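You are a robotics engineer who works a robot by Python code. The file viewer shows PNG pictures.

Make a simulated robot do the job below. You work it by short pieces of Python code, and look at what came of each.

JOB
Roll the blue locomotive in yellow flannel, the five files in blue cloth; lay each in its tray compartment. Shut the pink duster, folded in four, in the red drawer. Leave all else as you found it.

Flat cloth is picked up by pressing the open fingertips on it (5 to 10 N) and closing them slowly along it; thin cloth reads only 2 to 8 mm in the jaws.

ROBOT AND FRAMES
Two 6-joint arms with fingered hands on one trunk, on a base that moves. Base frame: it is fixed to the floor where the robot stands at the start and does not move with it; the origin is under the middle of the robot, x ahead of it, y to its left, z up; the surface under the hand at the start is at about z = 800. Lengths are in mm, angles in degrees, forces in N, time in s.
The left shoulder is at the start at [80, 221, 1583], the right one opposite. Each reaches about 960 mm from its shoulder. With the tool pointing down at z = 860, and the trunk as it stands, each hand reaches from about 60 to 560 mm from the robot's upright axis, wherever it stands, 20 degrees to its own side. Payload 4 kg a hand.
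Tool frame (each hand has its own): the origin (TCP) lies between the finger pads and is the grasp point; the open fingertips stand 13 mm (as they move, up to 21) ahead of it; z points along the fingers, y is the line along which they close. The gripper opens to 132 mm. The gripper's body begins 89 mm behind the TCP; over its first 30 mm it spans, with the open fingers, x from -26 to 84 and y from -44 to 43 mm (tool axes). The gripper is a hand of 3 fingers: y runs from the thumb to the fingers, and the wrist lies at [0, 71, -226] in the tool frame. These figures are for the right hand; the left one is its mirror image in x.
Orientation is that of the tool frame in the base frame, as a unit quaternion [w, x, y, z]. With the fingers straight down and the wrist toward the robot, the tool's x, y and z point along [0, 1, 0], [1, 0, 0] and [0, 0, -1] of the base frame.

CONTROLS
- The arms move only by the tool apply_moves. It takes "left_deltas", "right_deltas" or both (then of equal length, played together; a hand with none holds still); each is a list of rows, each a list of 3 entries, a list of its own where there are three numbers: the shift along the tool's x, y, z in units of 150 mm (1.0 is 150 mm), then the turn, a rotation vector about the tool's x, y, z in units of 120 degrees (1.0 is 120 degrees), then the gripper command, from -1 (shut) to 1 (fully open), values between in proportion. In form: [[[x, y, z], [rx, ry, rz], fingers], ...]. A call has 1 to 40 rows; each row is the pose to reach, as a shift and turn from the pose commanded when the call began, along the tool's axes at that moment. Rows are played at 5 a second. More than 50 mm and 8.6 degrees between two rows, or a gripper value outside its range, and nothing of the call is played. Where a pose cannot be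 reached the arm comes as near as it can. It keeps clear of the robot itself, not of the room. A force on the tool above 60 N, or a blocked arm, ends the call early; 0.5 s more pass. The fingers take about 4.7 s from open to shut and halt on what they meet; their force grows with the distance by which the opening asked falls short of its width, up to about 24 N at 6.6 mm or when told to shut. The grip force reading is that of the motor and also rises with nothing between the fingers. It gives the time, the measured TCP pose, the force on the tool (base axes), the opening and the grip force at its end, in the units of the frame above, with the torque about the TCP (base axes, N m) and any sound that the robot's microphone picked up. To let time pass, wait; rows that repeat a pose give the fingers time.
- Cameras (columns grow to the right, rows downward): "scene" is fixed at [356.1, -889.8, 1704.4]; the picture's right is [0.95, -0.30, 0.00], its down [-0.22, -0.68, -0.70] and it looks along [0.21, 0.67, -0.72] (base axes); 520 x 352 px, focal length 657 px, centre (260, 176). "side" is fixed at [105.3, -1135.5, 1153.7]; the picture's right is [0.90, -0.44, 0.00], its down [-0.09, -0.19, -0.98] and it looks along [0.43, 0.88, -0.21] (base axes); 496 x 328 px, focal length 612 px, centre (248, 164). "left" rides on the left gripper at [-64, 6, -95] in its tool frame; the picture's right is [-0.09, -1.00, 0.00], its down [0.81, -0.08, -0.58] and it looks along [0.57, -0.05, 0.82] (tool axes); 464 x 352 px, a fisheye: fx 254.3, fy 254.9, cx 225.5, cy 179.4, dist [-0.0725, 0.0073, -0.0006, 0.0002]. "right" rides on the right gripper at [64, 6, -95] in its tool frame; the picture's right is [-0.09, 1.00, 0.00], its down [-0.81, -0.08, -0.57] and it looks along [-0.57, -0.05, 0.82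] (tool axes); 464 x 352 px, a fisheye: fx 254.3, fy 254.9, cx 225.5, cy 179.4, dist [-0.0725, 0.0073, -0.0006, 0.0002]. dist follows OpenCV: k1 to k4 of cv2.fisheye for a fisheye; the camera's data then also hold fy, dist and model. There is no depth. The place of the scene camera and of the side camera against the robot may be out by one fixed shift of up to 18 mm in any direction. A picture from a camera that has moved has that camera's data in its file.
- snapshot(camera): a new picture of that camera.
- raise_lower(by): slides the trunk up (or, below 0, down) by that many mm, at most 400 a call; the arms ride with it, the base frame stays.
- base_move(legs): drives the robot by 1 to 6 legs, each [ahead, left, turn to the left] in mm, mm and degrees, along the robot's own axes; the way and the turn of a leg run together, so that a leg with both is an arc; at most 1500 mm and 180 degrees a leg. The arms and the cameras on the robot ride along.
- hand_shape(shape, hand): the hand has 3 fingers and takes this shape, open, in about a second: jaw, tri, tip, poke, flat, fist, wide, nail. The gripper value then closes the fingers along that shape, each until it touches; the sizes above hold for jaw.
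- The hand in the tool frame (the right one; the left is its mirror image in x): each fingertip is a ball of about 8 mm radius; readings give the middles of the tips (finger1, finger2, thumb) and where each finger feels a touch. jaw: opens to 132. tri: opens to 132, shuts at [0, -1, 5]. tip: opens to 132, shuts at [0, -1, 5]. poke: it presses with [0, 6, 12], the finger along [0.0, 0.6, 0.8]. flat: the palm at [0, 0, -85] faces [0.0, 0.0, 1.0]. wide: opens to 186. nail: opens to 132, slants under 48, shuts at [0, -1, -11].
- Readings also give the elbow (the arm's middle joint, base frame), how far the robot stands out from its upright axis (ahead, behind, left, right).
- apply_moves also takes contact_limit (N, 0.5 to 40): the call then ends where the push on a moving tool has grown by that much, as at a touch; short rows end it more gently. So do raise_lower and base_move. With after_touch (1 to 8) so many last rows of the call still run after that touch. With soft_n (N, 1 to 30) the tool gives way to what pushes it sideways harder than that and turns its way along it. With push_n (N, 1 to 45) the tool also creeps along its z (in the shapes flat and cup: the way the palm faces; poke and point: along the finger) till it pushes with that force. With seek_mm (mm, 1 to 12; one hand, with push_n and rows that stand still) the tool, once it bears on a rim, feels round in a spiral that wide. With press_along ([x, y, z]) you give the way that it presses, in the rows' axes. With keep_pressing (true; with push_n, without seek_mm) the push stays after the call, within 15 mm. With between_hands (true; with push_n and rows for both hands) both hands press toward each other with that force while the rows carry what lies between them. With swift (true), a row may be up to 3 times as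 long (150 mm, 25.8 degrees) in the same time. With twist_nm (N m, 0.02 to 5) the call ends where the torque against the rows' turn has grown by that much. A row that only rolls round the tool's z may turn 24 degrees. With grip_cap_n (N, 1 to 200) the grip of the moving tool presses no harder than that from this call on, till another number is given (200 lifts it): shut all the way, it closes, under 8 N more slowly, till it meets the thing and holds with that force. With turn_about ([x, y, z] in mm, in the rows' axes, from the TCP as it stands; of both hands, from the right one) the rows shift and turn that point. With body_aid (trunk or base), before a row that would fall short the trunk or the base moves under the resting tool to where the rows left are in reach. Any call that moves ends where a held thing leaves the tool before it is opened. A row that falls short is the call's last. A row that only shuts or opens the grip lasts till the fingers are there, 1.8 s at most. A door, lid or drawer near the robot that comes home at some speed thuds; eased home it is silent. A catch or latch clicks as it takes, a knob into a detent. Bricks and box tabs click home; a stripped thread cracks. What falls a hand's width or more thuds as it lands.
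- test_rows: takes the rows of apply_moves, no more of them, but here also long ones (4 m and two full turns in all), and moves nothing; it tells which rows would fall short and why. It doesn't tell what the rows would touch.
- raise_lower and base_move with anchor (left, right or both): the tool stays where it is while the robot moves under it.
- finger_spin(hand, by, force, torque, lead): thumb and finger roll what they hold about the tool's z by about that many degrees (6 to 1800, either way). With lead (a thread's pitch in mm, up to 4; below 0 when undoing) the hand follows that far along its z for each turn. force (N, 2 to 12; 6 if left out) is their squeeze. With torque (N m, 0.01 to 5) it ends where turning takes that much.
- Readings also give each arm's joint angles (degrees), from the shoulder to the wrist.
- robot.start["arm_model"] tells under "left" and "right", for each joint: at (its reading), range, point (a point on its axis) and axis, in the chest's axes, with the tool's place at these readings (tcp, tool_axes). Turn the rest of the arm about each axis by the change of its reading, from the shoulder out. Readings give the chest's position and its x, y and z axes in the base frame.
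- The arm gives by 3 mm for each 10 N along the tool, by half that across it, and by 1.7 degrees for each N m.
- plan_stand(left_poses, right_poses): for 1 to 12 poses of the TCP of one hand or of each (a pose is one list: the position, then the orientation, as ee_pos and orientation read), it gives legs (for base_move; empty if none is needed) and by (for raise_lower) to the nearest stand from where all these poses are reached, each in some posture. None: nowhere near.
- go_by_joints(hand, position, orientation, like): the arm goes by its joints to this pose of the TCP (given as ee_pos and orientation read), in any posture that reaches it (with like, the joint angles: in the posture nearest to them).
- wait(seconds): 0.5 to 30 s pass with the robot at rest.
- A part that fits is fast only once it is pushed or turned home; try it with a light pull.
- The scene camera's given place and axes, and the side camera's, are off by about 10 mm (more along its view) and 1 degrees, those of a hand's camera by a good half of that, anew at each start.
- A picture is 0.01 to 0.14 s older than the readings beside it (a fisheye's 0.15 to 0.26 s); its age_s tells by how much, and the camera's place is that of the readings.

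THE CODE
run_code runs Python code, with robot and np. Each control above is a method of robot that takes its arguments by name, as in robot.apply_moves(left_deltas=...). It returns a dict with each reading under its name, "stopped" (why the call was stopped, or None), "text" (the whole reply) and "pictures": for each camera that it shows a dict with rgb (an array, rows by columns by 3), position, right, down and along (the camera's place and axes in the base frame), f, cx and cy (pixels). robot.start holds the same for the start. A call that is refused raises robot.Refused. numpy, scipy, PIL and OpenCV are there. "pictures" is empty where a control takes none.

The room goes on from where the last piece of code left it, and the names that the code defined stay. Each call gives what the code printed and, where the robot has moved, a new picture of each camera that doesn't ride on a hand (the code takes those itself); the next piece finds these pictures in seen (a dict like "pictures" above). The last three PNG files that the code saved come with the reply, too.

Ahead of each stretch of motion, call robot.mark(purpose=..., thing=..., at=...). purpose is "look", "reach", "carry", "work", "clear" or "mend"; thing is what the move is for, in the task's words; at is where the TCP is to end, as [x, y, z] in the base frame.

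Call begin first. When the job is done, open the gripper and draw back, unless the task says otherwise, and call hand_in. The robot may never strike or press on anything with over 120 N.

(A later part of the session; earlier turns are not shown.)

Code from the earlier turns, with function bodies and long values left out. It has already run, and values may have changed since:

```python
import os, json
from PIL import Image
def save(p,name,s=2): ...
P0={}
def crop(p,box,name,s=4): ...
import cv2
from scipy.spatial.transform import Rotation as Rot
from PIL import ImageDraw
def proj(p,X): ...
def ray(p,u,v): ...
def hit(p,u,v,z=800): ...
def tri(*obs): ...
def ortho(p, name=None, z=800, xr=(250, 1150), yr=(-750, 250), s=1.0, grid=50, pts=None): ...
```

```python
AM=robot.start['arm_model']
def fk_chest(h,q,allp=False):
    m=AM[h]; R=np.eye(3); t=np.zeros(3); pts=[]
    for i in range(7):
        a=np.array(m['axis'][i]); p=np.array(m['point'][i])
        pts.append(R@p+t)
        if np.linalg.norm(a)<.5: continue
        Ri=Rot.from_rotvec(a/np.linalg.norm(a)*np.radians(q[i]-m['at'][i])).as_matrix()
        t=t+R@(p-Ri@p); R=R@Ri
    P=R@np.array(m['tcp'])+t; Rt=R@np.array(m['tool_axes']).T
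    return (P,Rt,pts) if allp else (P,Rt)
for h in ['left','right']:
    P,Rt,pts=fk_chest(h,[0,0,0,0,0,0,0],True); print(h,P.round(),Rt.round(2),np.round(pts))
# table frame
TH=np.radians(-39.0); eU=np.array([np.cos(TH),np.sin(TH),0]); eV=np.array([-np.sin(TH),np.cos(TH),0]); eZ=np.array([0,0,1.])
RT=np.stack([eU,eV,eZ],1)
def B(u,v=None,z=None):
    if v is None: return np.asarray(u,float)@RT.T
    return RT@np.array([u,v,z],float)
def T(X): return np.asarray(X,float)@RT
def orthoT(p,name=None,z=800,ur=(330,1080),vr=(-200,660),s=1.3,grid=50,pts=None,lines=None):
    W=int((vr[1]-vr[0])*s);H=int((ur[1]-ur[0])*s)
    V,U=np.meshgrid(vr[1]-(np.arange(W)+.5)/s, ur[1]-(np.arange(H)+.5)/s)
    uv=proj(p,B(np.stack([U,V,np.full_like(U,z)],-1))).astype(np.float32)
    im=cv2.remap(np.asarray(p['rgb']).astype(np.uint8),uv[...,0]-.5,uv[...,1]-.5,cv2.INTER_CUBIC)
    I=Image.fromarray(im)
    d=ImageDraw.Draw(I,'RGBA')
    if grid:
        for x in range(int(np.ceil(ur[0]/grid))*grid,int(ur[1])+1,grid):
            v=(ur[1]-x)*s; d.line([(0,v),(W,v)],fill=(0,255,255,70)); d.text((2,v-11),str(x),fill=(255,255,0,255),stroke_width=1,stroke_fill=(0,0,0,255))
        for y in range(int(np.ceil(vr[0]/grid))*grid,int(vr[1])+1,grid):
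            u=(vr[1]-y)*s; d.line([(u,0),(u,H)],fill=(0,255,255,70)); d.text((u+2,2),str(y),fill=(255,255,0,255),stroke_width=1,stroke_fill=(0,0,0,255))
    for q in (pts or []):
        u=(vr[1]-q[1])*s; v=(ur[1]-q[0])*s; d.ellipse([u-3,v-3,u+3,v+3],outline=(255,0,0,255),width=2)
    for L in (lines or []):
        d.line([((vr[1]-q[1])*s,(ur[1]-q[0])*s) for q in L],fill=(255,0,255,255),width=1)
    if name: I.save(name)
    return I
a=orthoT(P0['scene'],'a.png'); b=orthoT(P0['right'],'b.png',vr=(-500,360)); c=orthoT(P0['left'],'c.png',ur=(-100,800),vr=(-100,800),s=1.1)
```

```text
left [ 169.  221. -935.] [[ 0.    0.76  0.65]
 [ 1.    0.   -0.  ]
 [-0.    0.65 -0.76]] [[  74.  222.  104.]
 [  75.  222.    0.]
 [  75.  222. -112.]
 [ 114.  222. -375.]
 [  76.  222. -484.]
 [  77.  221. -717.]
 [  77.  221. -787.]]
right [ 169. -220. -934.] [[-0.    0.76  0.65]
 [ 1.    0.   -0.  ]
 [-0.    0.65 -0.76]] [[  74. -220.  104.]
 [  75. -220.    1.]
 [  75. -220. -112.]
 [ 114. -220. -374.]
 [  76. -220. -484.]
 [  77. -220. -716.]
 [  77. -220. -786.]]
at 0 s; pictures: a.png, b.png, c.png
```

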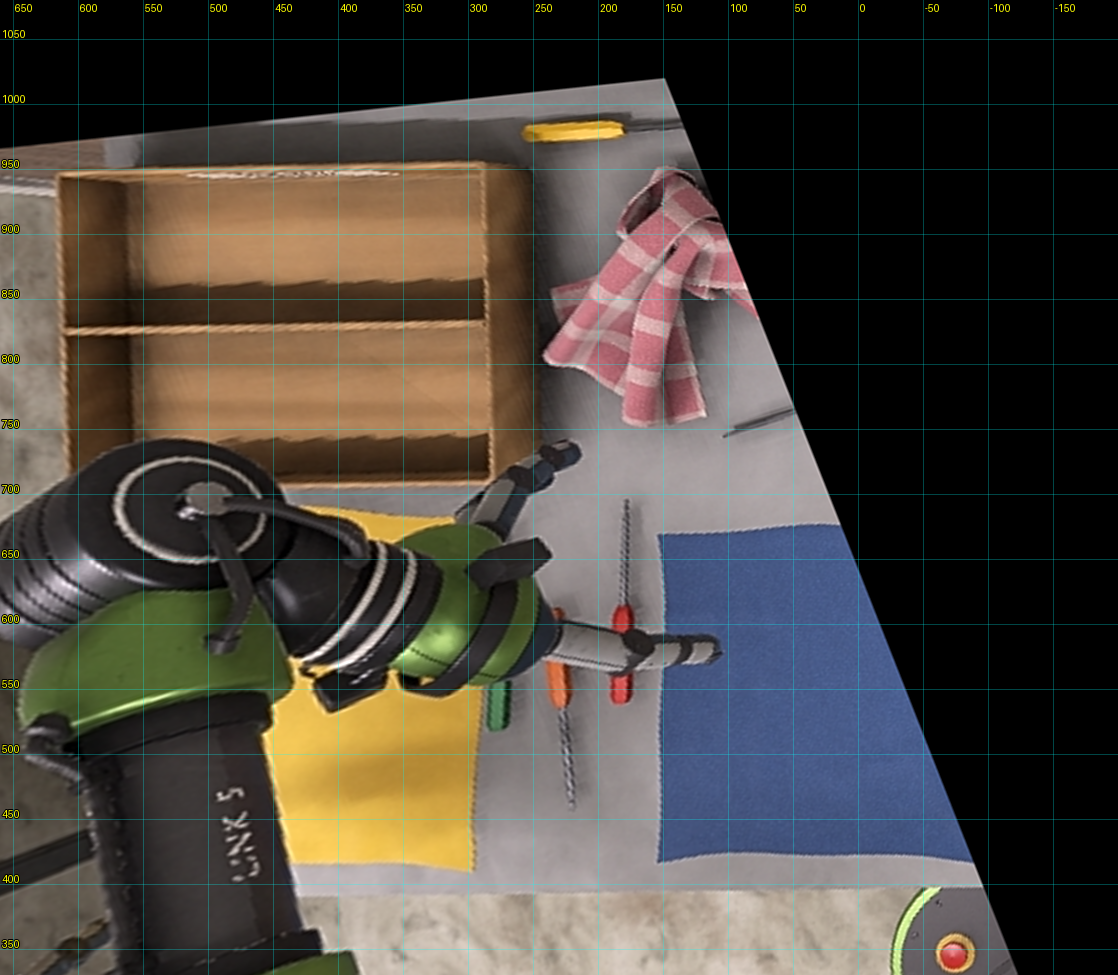

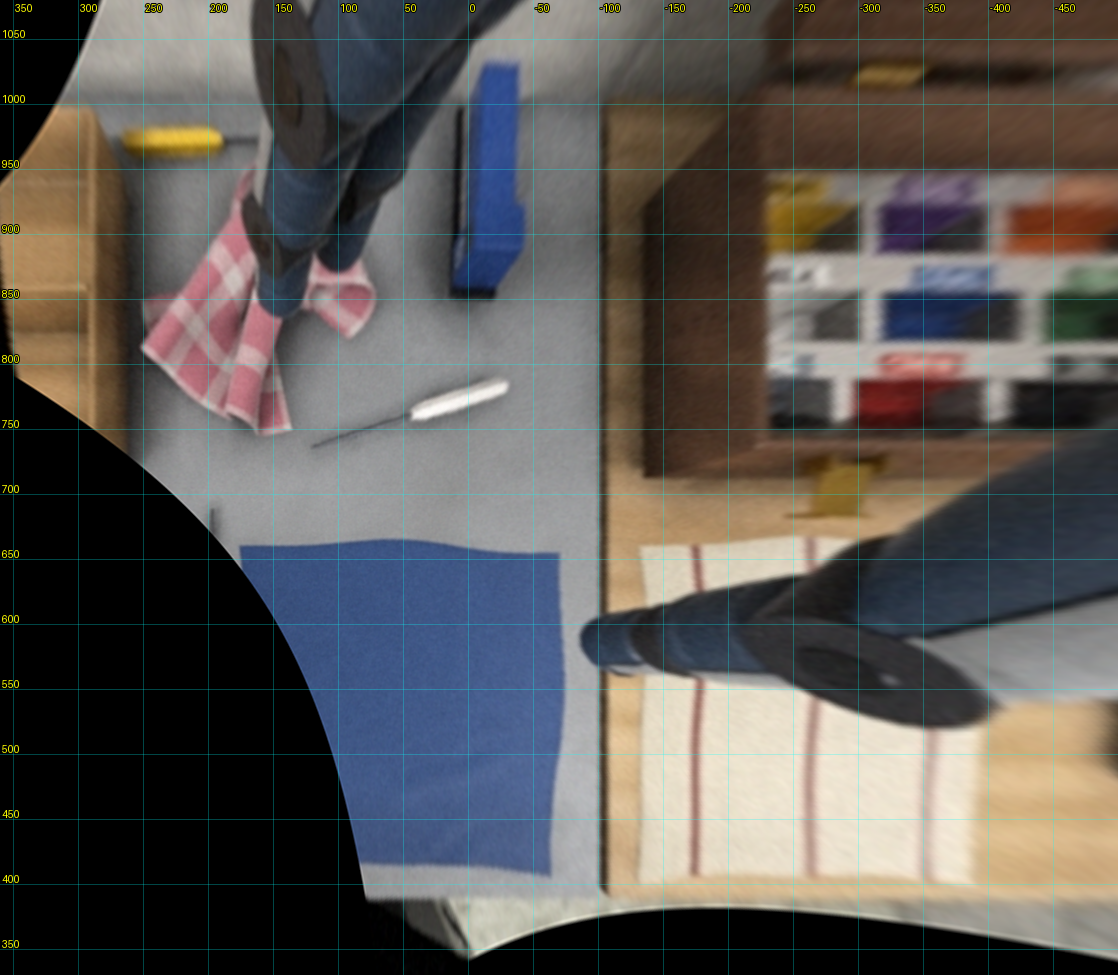

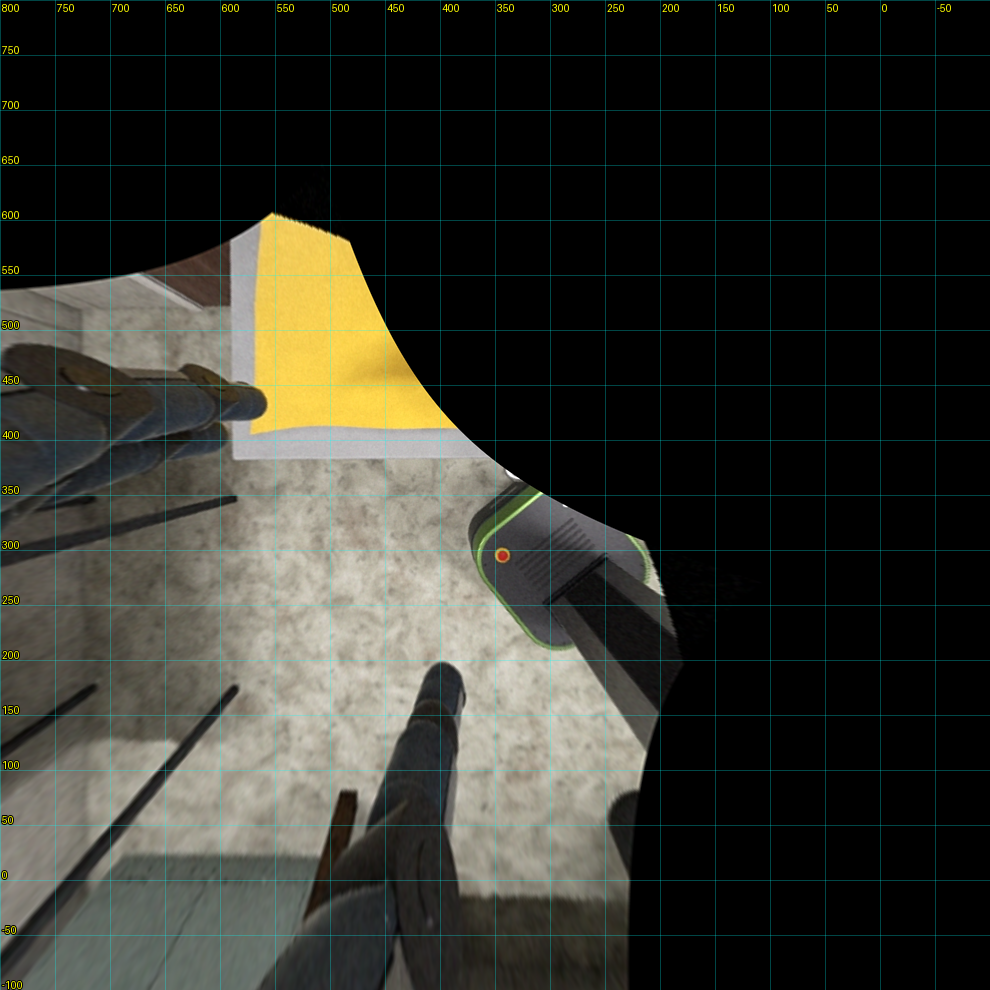

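```python
def toolR(yaw,fwd=0,left=0):
    # in table frame: tool y along yaw (0=+U, 90=+V), z down, then z leaned toward +U by fwd and toward +V by left
    y=np.array([np.cos(np.radians(yaw)),np.sin(np.radians(yaw)),0]); z=np.array([0,0,-1.]); x=np.cross(y,z)
    R=np.stack([x,y,z],1)
    return Rot.from_rotvec(np.radians([left,-fwd,0])).as_matrix()@R
# analytic IK (spherical wrist), chest frame
GEO={}
for h in ['left','right']:
    P,Rt,pts=fk_chest(h,[0]*7,True)
    ax=[]
    m=AM[h];R=np.eye(3)
    for i in range(7):
        a=np.array(m['axis'][i]); ax.append(R@a)
        if np.linalg.norm(a)>.5: R=R@Rot.from_rotvec(a/np.linalg.norm(a)*np.radians(0-m['at'][i])).as_matrix()
    GEO[h]=dict(S=pts[1],E=pts[3],W=pts[5],P=P,Rt=Rt,ax=np.round(ax))
    print(h,np.round(ax,2).tolist(), Rt.T@(pts[5]-P))
def Rz(a): c,s=np.cos(a),np.sin(a); return np.array([[c,-s,0],[s,c,0],[0,0,1]])
def Ry(a): c,s=np.cos(a),np.sin(a); return np.array([[c,0,s],[0,1,0],[-s,0,c]])
def ik_all(h,P,R):
    g=GEO[h]; wt=g['Rt'].T@(g['W']-g['P']); W=P+R@wt; d=W-g['S']
    a1=g['E']-g['S']; a2=g['W']-g['E']; L1=np.hypot(a1[0],a1[2]); L2=np.hypot(a2[0],a2[2])
    b1=np.arctan2(a1[0],-a1[2]); b2=np.arctan2(a2[0],-a2[2])
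    D=np.linalg.norm(d); c=(D*D-L1*L1-L2*L2)/(2*L1*L2)
    if abs(c)>1: return []
    e=np.arccos(c); az=np.arctan2(d[1],d[0]); r=np.hypot(d[0],d[1])
    t1=np.arctan2(r,-d[2])-np.arctan2(L2*np.sin(e),L1+L2*np.cos(e))
    q2=t1-b1; q4=e-(b2-b1); q1=az*g['ax'][0][2]
    R03=Rz(az)@Ry(-(q2+q4)); M=R03.T@R@g['Rt'].T  # = Rz(s5 q5) Ry(-q6) Rz(s7 q7)
    out=[]
    for sg in (1,-1):
        be=sg*np.arccos(np.clip(M[2,2],-1,1)); al=np.arctan2(sg*M[1,2],sg*M[0,2]); ga=np.arctan2(sg*M[2,1],-sg*M[2,0])
        out.append(np.degrees([q1,q2,0,q4,al*g['ax'][4][2],be*g['ax'][5][1],ga*g['ax'][6][2]]))
    return out
def margin(h,q):
    rg=np.array(AM[h]['range']); m=np.minimum(q-rg[:,0],rg[:,1]-q); m[2]=999; return m.min()
def ikT(h,Pt,Rt_,stand,branch=None):
    # stand=(U,V,heading rel. table,chest z)
    Rc=Rz(np.radians(stand[2])); P=Rc.T@(np.asarray(Pt,float)-np.array([stand[0],stand[1],stand[3]])); R=Rc.T@Rt_
    s=ik_all(h,P,R)
    if not s: return None,-99
    if branch is not None: s=[q for q in s if np.sign(q[5])==branch] or s
    q=max(s,key=lambda q:margin(h,q)); return q,margin(h,q)
for h in ['left','right']:
    P,Rt=fk_chest(h,AM[h]['at']); print(np.round(ik_all(h,P,Rt),1))
# reach map, right hand straight ahead of its shoulder
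for cz in (1580,1450,1300,1200):
    print('chest',cz)
    for d in (200,300,400,500,600,700,780):
        print(d,[ (yaw,int(ikT('right',[d,-220,815],toolR(yaw),(0,0,0,cz),-1)[1])) for yaw in (-180,-135,-90,-45,0,45,90,135)])
```

```text
left [[-0.0, 0.0, 1.0], [-0.0, -1.0, 0.0], [0.0, 0.0, 0.0], [-0.0, -1.0, 0.0], [-0.0, 0.0, 1.0], [-0.0, -1.0, 0.0], [-0.0, 0.0, 1.0]] [ 5.46826033e-02  7.06975414e+01 -2.25566945e+02]
right [[0.0, -0.0, -1.0], [0.0, -1.0, 0.0], [0.0, 0.0, 0.0], [0.0, -1.0, 0.0], [0.0, -0.0, -1.0], [0.0, -1.0, 0.0], [0.0, -0.0, -1.0]] [ 5.05283841e-02  7.06426166e+01 -2.25595553e+02]
[[  -9.7   33.3    0.    37.3    6.6 -110.     9.7]
 [  -9.7   33.3    0.    37.3 -173.4  110.  -170.3]]
[[  13.9   37.     0.    40.1   -9.8 -115.8  -15. ]
 [  13.9   37.     0.    40.1  170.2  115.8  165. ]]
chest 1580
200 [(-180, -7), (-135, 31), (-90, 29), (-45, 14), (0, 9), (45, 14), (90, 29), (135, 31)]
300 [(-180, -7), (-135, 42), (-90, 32), (-45, 13), (0, 6), (45, 13), (90, 32), (135, 42)]
400 [(-180, -7), (-135, 56), (-90, 34), (-45, 15), (0, 9), (45, 15), (90, 34), (135, 56)]
500 [(-180, -7), (-135, 57), (-90, 40), (-45, -99), (0, -99), (45, -99), (90, 40), (135, 57)]
600 [(-180, -7), (-135, -99), (-90, -99), (-45, -99), (0, -99), (45, -99), (90, -99), (135, -99)]
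700 [(-180, -99), (-135, -99), (-90, -99), (-45, -99), (0, -99), (45, -99), (90, -99), (135, -99)]
780 [(-180, -99), (-135, -99), (-90, -99), (-45, -99), (0, -99), (45, -99), (90, -99), (135, -99)]
chest 1450
200 [(-180, -7), (-135, 21), (-90, 13), (-45, -4), (0, -11), (45, -4), (90, 13), (135, 21)]
300 [(-180, -7), (-135, 31), (-90, 15), (-45, -6), (0, -15), (45, -6), (90, 15), (135, 31)]
400 [(-180, -7), (-135, 41), (-90, 16), (-45, -6), (0, -15), (45, -6), (90, 16), (135, 41)]
500 [(-180, -7), (-135, 47), (-90, 19), (-45, -1), (0, -9), (45, -1), (90, 19), (135, 47)]
600 [(-180, -7), (-135, 52), (-90, 26), (-45, 11), (0, -99), (45, 11), (90, 26), (135, 52)]
700 [(-180, -7), (-135, 31), (-90, -99), (-45, -99), (0, -99), (45, -99), (90, -99), (135, 31)]
780 [(-180, -99), (-135, -99), (-90, -99), (-45, -99), (0, -99), (45, -99), (90, -99), (135, -99)]
chest 1300
200 [(-180, -7), (-135, 0), (-90, -6), (-45, -27), (0, -36), (45, -27), (90, -6), (135, 0)]
300 [(-180, -7), (-135, 6), (-90, -4), (-45, -28), (0, -41), (45, -28), (90, -4), (135, 6)]
400 [(-180, -7), (-135, 18), (-90, -2), (-45, -27), (0, -40), (45, -27), (90, -2), (135, 18)]
500 [(-180, -7), (-135, 26), (-90, 1), (-45, -22), (0, -34), (45, -22), (90, 1), (135, 26)]
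600 [(-180, -7), (-135, 31), (-90, 7), (-45, -14), (0, -24), (45, -14), (90, 7), (135, 31)]
700 [(-180, -7), (-135, 39), (-90, 17), (-45, -99), (0, -99), (45, -99), (90, 17), (135, 39)]
780 [(-180, -7), (-135, 32), (-90, -99), (-45, -99), (0, -99), (45, -99), (90, -99), (135, 32)]
chest 1200
200 [(-180, -18), (-135, -16), (-90, -21), (-45, -43), (0, -58), (45, -43), (90, -21), (135, -16)]
300 [(-180, -9), (-135, -6), (-90, -17), (-45, -41), (0, -60), (45, -41), (90, -17), (135, -6)]
400 [(-180, -7), (-135, 7), (-90, -14), (-45, -38), (0, -56), (45, -38), (90, -14), (135, 7)]
500 [(-180, -7), (-135, 12), (-90, -9), (-45, -33), (0, -49), (45, -33), (90, -9), (135, 12)]
600 [(-180, -7), (-135, 18), (-90, -3), (-45, -26), (0, -39), (45, -26), (90, -3), (135, 18)]
700 [(-180, -7), (-135, 27), (-90, 6), (-45, -11), (0, -16), (45, -11), (90, 6), (135, 26)]
780 [(-180, -7), (-135, 38), (-90, -99), (-45, -99), (0, -99), (45, -99), (90, -99), (135, 38)]
at 0 s; pictures: none, as the robot has not moved
```

```python
from scipy.spatial.transform import Slerp
ST=dict(robot.start)
def upd(r):
    for k,v in r.items():
        if k not in('pictures','text'): ST[k]=v
    return r
def q2R(q): return Rot.from_quat([q[1],q[2],q[3],q[0]]).as_matrix()
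def R2q(R):
    q=Rot.from_matrix(R).as_quat(); return [q[3],q[0],q[1],q[2]]
def pose(h): return T(ST[h+'_ee_pos']), RT.T@q2R(ST[h+'_orientation'])
def stand():
    c=T(ST['chest position']); return (c[0],c[1],ST['robot x, y, heading'][2]-np.degrees(TH),c[2])
GW={'left':132.,'right':132.}   # commanded opening
def gval(w): return float(np.clip(2*w/132.-1,-1,1))
def path(wps,v=45,w=7.5,smooth=2,nmin=1):
    # wps: dict hand -> list of (P,R,width); equal lengths. returns dict hand -> list of (P,R,width) rows
    hs=list(wps); seq={}
    for h in hs:
        P,R=pose(h); s=[(P,R,GW[h])]
        for a in wps[h]:
            a=list(a)+[None]*(3-len(a))
            s.append((np.array(a[0],float) if a[0] is not None else s[-1][0], a[1] if a[1] is not None else s[-1][1], a[2] if a[2] is not None else s[-1][2]))
        seq[h]=s
    n=len(seq[hs[0]]); vv=np.broadcast_to(v,(n-1,))
    cost=[max(max(np.linalg.norm(seq[h][i+1][0]-seq[h][i][0])/vv[i],np.degrees(Rot.from_matrix(seq[h][i][1].T@seq[h][i+1][1]).magnitude())/w,1e-3) for h in hs) for i in range(n-1)]
    S=np.r_[0,np.cumsum(cost)]; N=max(int(np.ceil(S[-1]+smooth)),nmin); S=S*(N-smooth)/S[-1] if N>smooth else S
    out={}
    for h in hs:
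        Ps=np.array([a[0] for a in seq[h]]); sl=Slerp(S,Rot.from_matrix([a[1] for a in seq[h]])); rows=[]
        for k in range(1,N+1):
            ss=np.clip(k-np.linspace(0,smooth,11),0,S[-1])
            if k==N: ss=np.full(11,S[-1])
            P=np.array([np.interp(ss,S,Ps[:,j]).mean() for j in range(3)]); R=sl(ss).mean().as_matrix()
            i=min(max(np.searchsorted(S,ss.mean(),side='left'),1),n-1)
            rows.append((P,R,seq[h][i][2]))
        out[h]=rows
    return out
def deltas(h,rows):
    P0_,R0=pose(h)
    return [[(R0.T@(P-P0_)/150).tolist(),(np.degrees(Rot.from_matrix(R0.T@R).as_rotvec())/120).tolist(),gval(w)] for P,R,w in rows]
def brief(r=None):
    s='t=%.1f stopped=%s'%(ST['time'],r.get('stopped') if r else None)
    for h in ['left','right']:
        P,R=pose(h)
        s+='\n %s P%s yaw %.0f z%s F%s w %.1f gf %.1f q%s'%(h,P.round(1),np.degrees(np.arctan2(R[1,1],R[0,1])),R[:,2].round(2),T(ST[h+'_wrist_force']).round(1),ST[h+'_gripper_width'],ST[h+'_finger_force'],np.round(ST[h+'_joint angles']).astype(int).tolist())
    s+='\n stand %s'%(np.round(stand(),1))
    if r:
        known=set(robot.start)|{'pictures','text'}
        ex={k:v for k,v in r.items() if k not in known}
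        if ex: s+='\n extra %s'%ex
    print(s)
def check(rows,st=None):
    st=st or stand()
    for h in rows:
        br=np.sign(ST[h+'_joint angles'][5])
        qs=[ikT(h,P,R,st,br) for P,R,_ in rows[h]]
        print(h,'n',len(qs),'min margin',round(min(m for q,m in qs),1),'end q',None if qs[-1][0] is None else qs[-1][0].round().astype(int).tolist())
def test(rows):
    kw={h+'_deltas':deltas(h,rows[h]) for h in rows}
    r=robot.test_rows(**kw); print(r['text']); return r
def play(rows,quiet=False,**kw):
    n=len(next(iter(rows.values()))); r=None
    for i in range(0,n,40):
        a={h+'_deltas':deltas(h,rows[h][i:i+40]) for h in rows}
        r=upd(robot.apply_moves(**a,**kw))
        for h in rows: GW[h]=rows[h][min(i+40,n)-1][2]
        if r['stopped']: break
    if not quiet: brief(r)
    return r
def mark(purpose,thing,at): robot.mark(purpose=purpose,thing=thing,at=[float(x) for x in B(at).round()])
PIC={}
def snap(c,key=None,name=None,s=2):
    p=robot.snapshot(camera=c)['pictures'][c]
    if key: PIC[key]=p
    if name: save(p,name,s)
    return p
def fakecam(h,P,R):
    sx=1 if h=='right' else -1
    p=dict(P0[h]); Pr,Rr=np.array(robot.start[h+'_ee_pos']),q2R(robot.start[h+'_orientation'])
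    Rb=RT@R
    p['position']=B(P)+Rb@(Rr.T@(P0[h]['position']-Pr))
    for k in('right','down','along'): p[k]=Rb@(Rr.T@P0[h][k])
    return p
brief()
Pl=T([300,230,930]); Rl=toolR(-95,fwd=15)
print(Pl)
fc=fakecam('left',Pl,Rl)
print(proj(fc,B(np.array([[385,-100,800],[385,590,800],[410,-70,0],[410,560,0],[385,245,720],[900,420,850],[925,0,830]]))).round())
rows=path({'left':[(Pl,Rl,132)]}); check(rows); test(rows)
```

```text
t=0.0 stopped=None
 left P[348.8 446.7 913. ] yaw 39 z[-0. -0. -1.] F[0. 0. 0.] w 131.8 gf 0.0 q[-10, 33, 0, 37, 7, -110, 10]
 right P[675.8  82.5 964.9] yaw 39 z[ 0.  0. -1.] F[0. 0. 0.] w 131.8 gf 0.0 q[14, 37, 0, 40, -10, -116, -15]
 stand [   4.7    2.6   39.2 1582.7]
[ 88.4000985  367.53968845 930.        ]
[[ 25. 216.]
 [344. 228.]
 [127.  64.]
 [271.  59.]
 [162. 193.]
 [239. 311.]
 [128. 299.]]
left n 20 min margin -1.2 end q [-3, -38, 0, 114, -33, -42, -108]
left hand would fall short: row 4, 5, 6, 7 (row 4: joint 5 at its end (1 is at the shoulder); short by 15.0 mm and 7.0 degrees; another posture of the arm reaches the last pose; with body_aid the robot looks for a place from which the rows are in reach)
left fingertips at the last pose, as now bent (base frame): [[240.0, 185.0, 921.0], [256.0, 169.0, 927.0], [351.0, 284.0, 929.0]]
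at 0 s; pictures: scene, side
```

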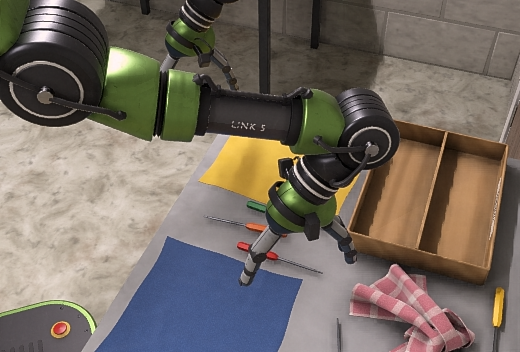

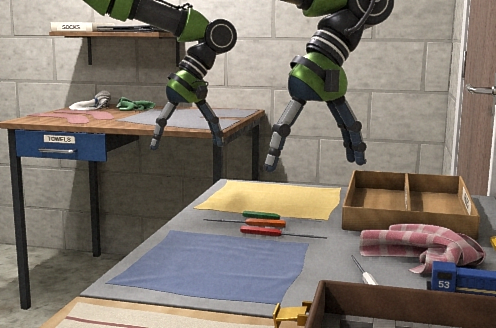

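```python
P,R=pose('left')
rows=path({'left':[(P+0.25*(Pl-P),toolR(-10,fwd=12,left=8),132),(Pl,Rl,132)]}); check(rows); r=test(rows)
if 'fall short' not in r['text']:
    mark('look','red drawer and the room under the table',Pl)
    play(rows)
    p=snap('left','front0','a.png',3)
```

```text
left n 21 min margin 1.9 end q [-3, -38, 0, 114, -33, -42, -108]
every row is in reach
left fingertips at the last pose, as now bent (base frame): [[240.0, 185.0, 921.0], [256.0, 169.0, 927.0], [351.0, 284.0, 929.0]]
t=5.6 stopped=None
 left P[ 86.3 366.9 930.3] yaw -95 z[ 0.26 -0.   -0.97] F[-0.1  0.1  0.6] w 131.8 gf 0.0 q[-2, -38, 0, 114, -32, -42, -109]
 right P[675.   82.2 964.9] yaw 39 z[-0.  0. -1.] F[ 0.1 -0.1  0.3] w 131.8 gf 0.1 q[14, 38, 0, 39, -10, -115, -15]
 stand [2.3000e+00 1.2000e+00 3.9200e+01 1.5827e+03]
 extra {"left joints allow a turn about the tool's z of": [10.0, -120.0]}
at 6 s; pictures: scene, side, a.png
```

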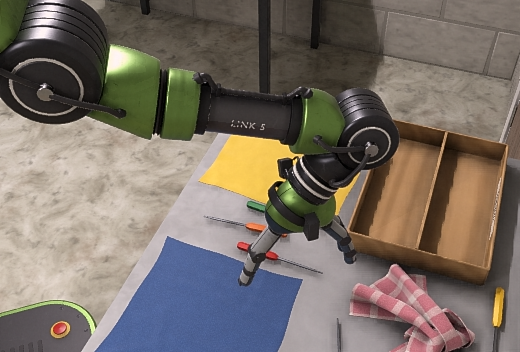

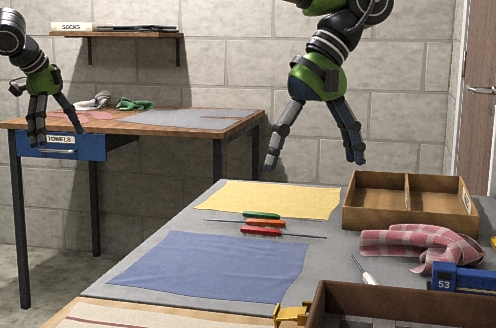

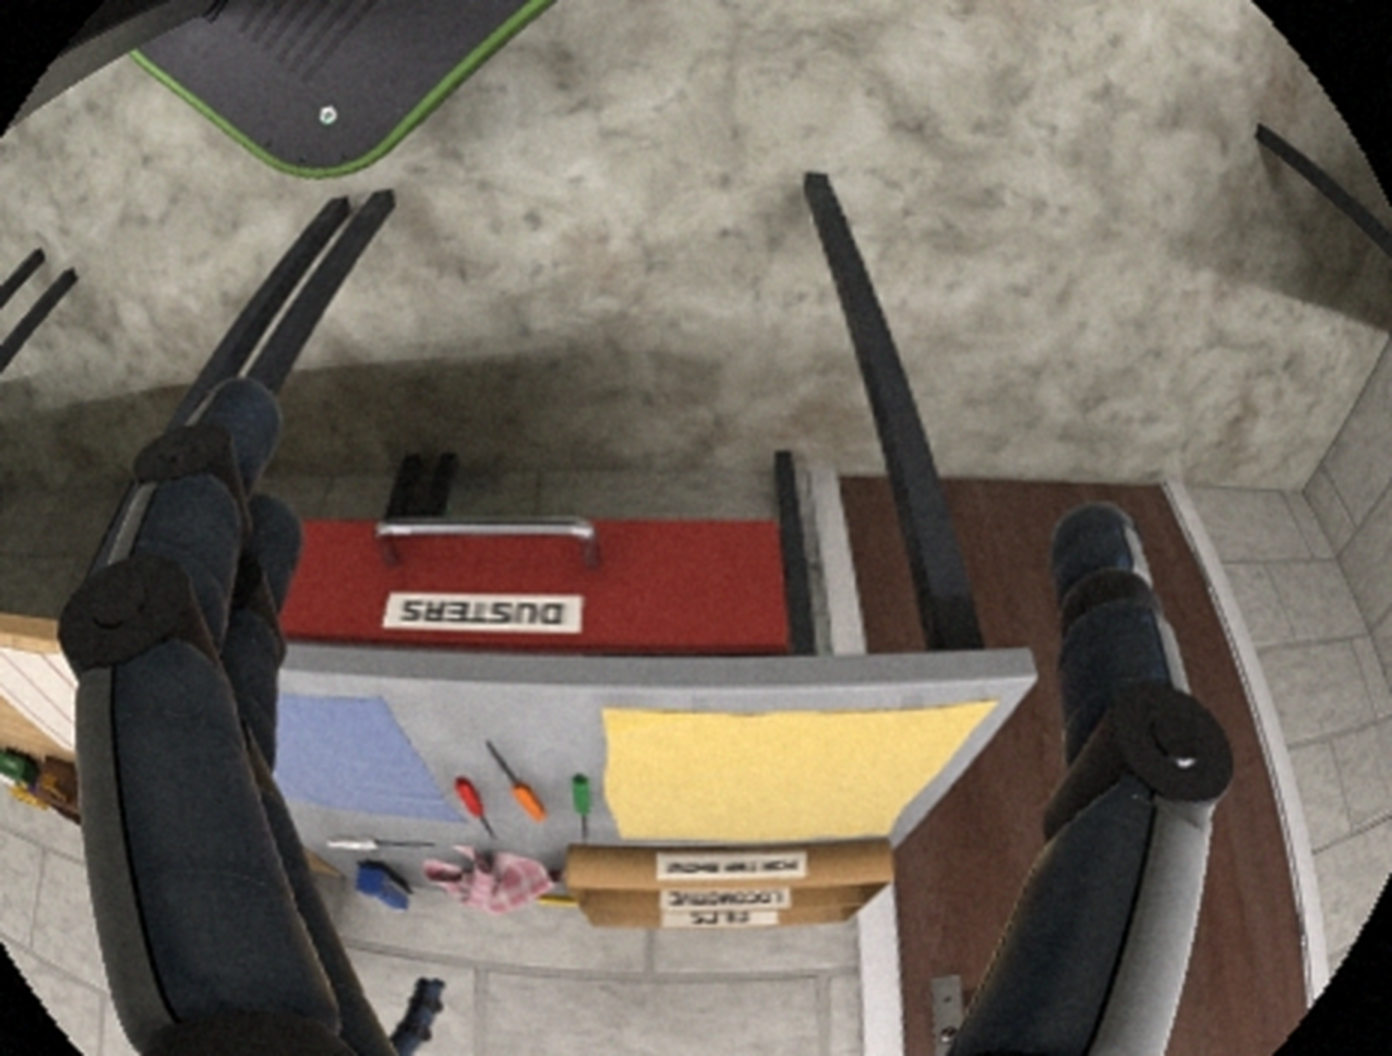

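```python
p=PIC['front0']
def hT(p,u,v,z=800,s=1): return T(hit(p,u/s,v/s,z)).round(1)
def hU(p,u,v,U,s=1):
    w=T(ray(p,u/s,v/s)); o=T(p['position']); return (o+w*(U-o[0])/w[0]).round(1)
for n,(u,v) in dict(legL_a=(805,174),legL_b=(827,175),legR_a=(393,192),legR_b=(378,191),legfarL=(783,452),legfarR=(448,455),wall1=(600,470),wall2=(1000,480),wall3=(1280,490)).items(): print(n,hT(p,u,v,0,3))
for n,(u,v) in dict(cornerL=(1036,680),y1=(997,702),y2=(602,709),y3=(619,836),y4=(887,836),b1=(383,698),b2=(463,821)).items(): print(n,hT(p,u,v,800,3))
for n,(u,v) in dict(dr_bl=(776,521),dr_tl=(789,652),post1=(592,560),post2=(390,560),edge=(1032,650)).items(): print(n,hU(p,u,v,390,3))
im=Image.fromarray(p['rgb']).rotate(180).crop((150,35,330,100)).resize((1440,520),Image.BICUBIC); im.save('a.png')
# base top: find height where both views agree
orthoT(p,'b.png',z=0,ur=(-200,1300),vr=(-700,1300),s=0.7,grid=100)
orthoT(p,'c.png')
```

```text
legL_a [404.8 547.3   0. ]
legL_b [403.7 578.9   0. ]
legR_a [412.7 -50.1   0. ]
legR_b [407.4 -74.    0. ]
legfarL [953.3 565.4   0. ]
legfarR [960.4 -60.3   0. ]
wall1 [1003.6  228.3    0. ]
wall2 [1010.8 1024.3    0. ]
wall3 [ 992.6 1916.7    0. ]
cornerL [379.2 592.  800. ]
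y1 [405.4 574.1 800. ]
y2 [401.6 325.4 800. ]
y3 [656.5 319.9 800. ]
y4 [680.6 570.3 800. ]
b1 [401.6 186.3 800. ]
b2 [638.9 180.4 800. ]
dr_bl [390.  436.9 662.6]
dr_tl [390.  436.9 767. ]
post1 [390.  313.8 697.5]
post2 [390.  172.1 699.6]
edge [390.  601.4 771.6]
at 6 s; pictures: a.png, b.png, c.png
```

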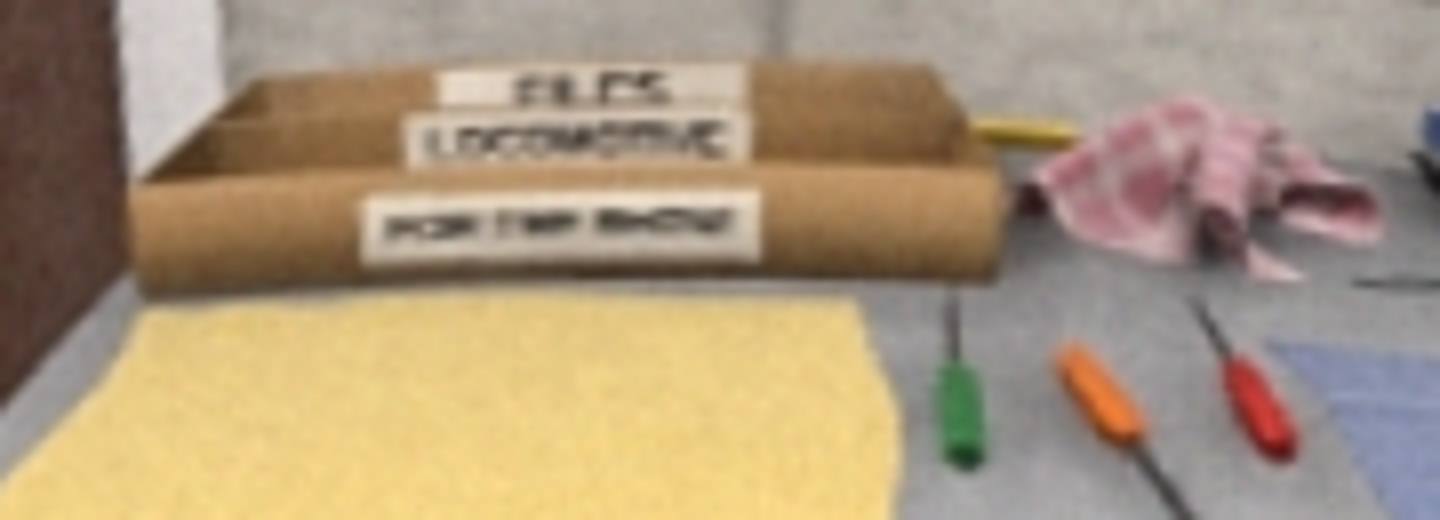

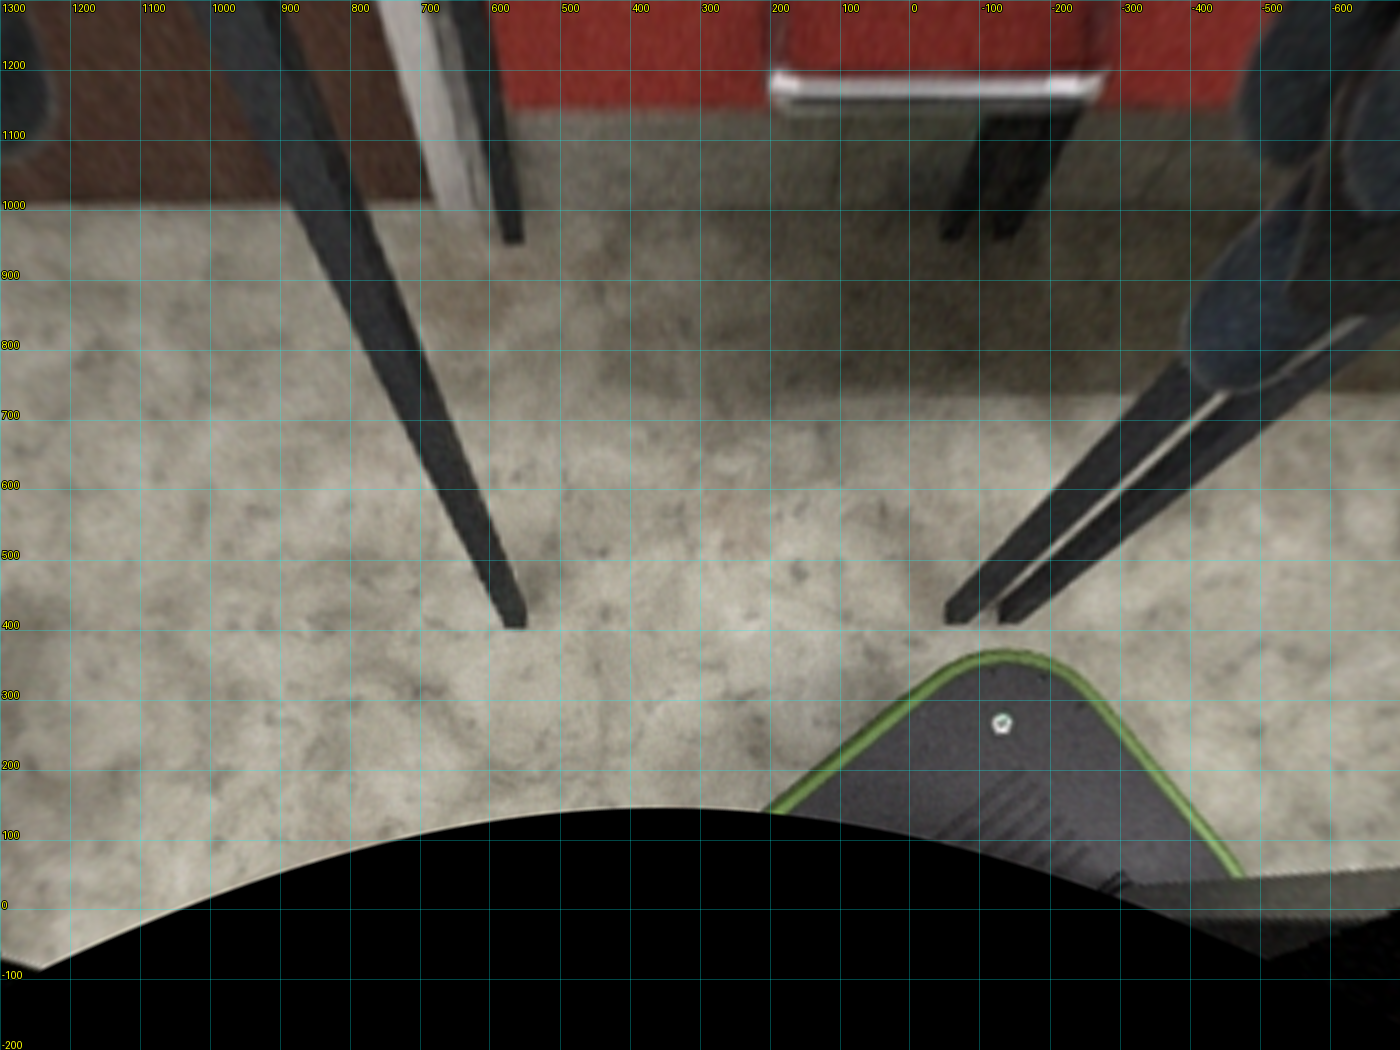

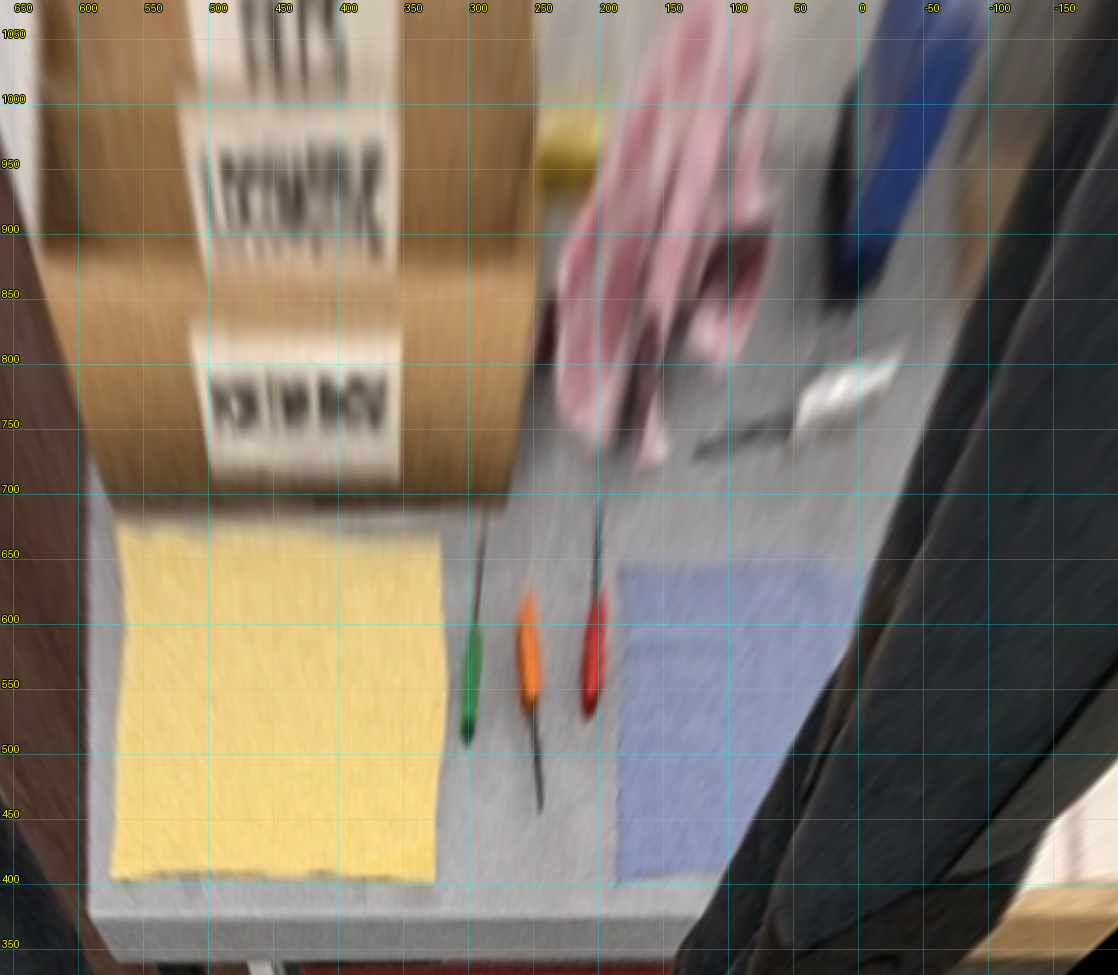

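```python
X,res=tri((P0['left'],351,70.5),(P0['scene'],61,329)); print(X,res)
zb=X[2]-15
a=ortho(P0['left'],z=zb,xr=(-400,400),yr=(-400,400),s=0.8); b=ortho(PIC['front0'],z=zb,xr=(-400,400),yr=(-400,400),s=0.8)
I=Image.new('RGB',(1280,640)); I.paste(a,(0,0)); I.paste(b,(640,0)); I.save('a.png')
```

```text
[131.9 124.  220.2] [7. 7.]
at 6 s; pictures: a.png
```

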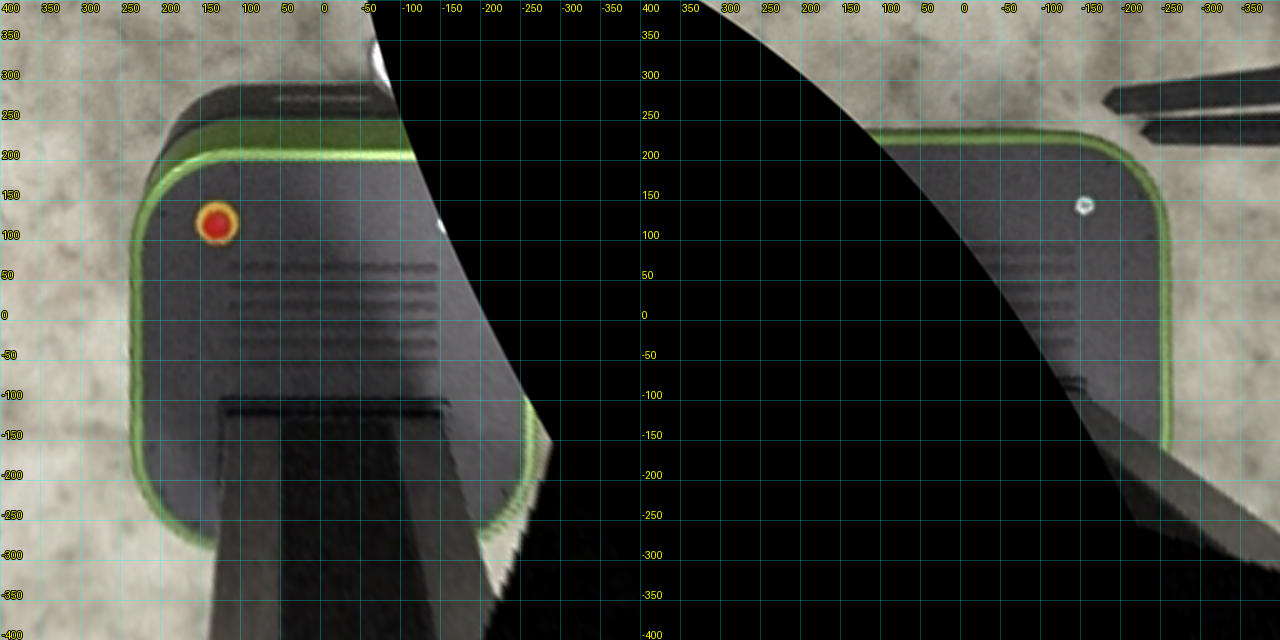

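```python
def leg_to(U,V,hd=0):
    s=stand(); dth=hd-s[2]; d=np.array([U-s[0],V-s[1],0]); d=Rz(np.radians(-s[2]))@d
    a=np.radians(dth)/2; k=np.sinc(a/np.pi); d=Rz(-a)@d/k
    return [float(d[0]),float(d[1]),float(dth)]
for cz in (1420,1390,1360,1330):
    st=(125,400,0,cz)
    print(cz,[ (n,int(ikT(h,P,R,st,-1)[1])) for n,h,P,R in [
      ('loco30','right',(925,0,828),toolR(90,30)),('loco25','right',(925,0,828),toolR(90,25)),('loco20','right',(925,0,828),toolR(90,20)),
      ('put','right',(540,447,830),toolR(180,0,25)),
      ('nearR','right',(420,365,812),toolR(180)),('nearL','left',(420,530,812),toolR(180)),
      ('farR','right',(655,365,812),toolR(180)),('farL','left',(655,530,812),toolR(180)),
      ('upR','right',(540,365,930),toolR(180)),('upL','left',(540,530,930),toolR(180)),('tray','right',(760,425,830),toolR(180))]])
lg=leg_to(125,405); print(lg)
mark('reach','blue locomotive',(702,44,965))
r=upd(robot.base_move(legs=[lg])); brief(r)
snap('right','r1','a.png',3); snap('left','l1','b.png',3); snap('scene','s1'); snap('side','d1')
```

```text
1420 [('loco30', -99), ('loco25', -99), ('loco20', -99), ('put', 35), ('nearR', 32), ('nearL', 26), ('farR', 22), ('farL', 8), ('upR', 23), ('upL', 9), ('tray', 26)]
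1390 [('loco30', -99), ('loco25', -99), ('loco20', -99), ('put', 35), ('nearR', 27), ('nearL', 20), ('farR', 20), ('farL', 7), ('upR', 21), ('upL', 8), ('tray', 23)]
1360 [('loco30', 32), ('loco25', 19), ('loco20', -99), ('put', 33), ('nearR', 22), ('nearL', 15), ('farR', 19), ('farL', 6), ('upR', 19), ('upL', 7), ('tray', 21)]
1330 [('loco30', 41), ('loco25', 33), ('loco20', 19), ('put', 29), ('nearR', 17), ('nearL', 11), ('farR', 17), ('farL', 5), ('upR', 16), ('upL', 5), ('tray', 20)]
[255.95962347129603, 345.9170908546365, -39.2]
t=9.1 stopped=None
 left P[422.  632.8 930.5] yaw -134 z[ 0.2  -0.16 -0.97] F[-0.3  0.   0.4] w 131.8 gf 0.0 q[-2, -38, 0, 114, -32, -42, -109]
 right P[697.2  39.7 965.7] yaw -0 z[-0.  0. -1.] F[ 0.3 -0.3  0.1] w 131.8 gf 0.0 q[14, 38, 0, 39, -10, -116, -15]
 stand [ 1.2520e+02  4.0260e+02 -2.0000e-01  1.5827e+03]
at 9 s; pictures: scene, side, a.png, b.png
```

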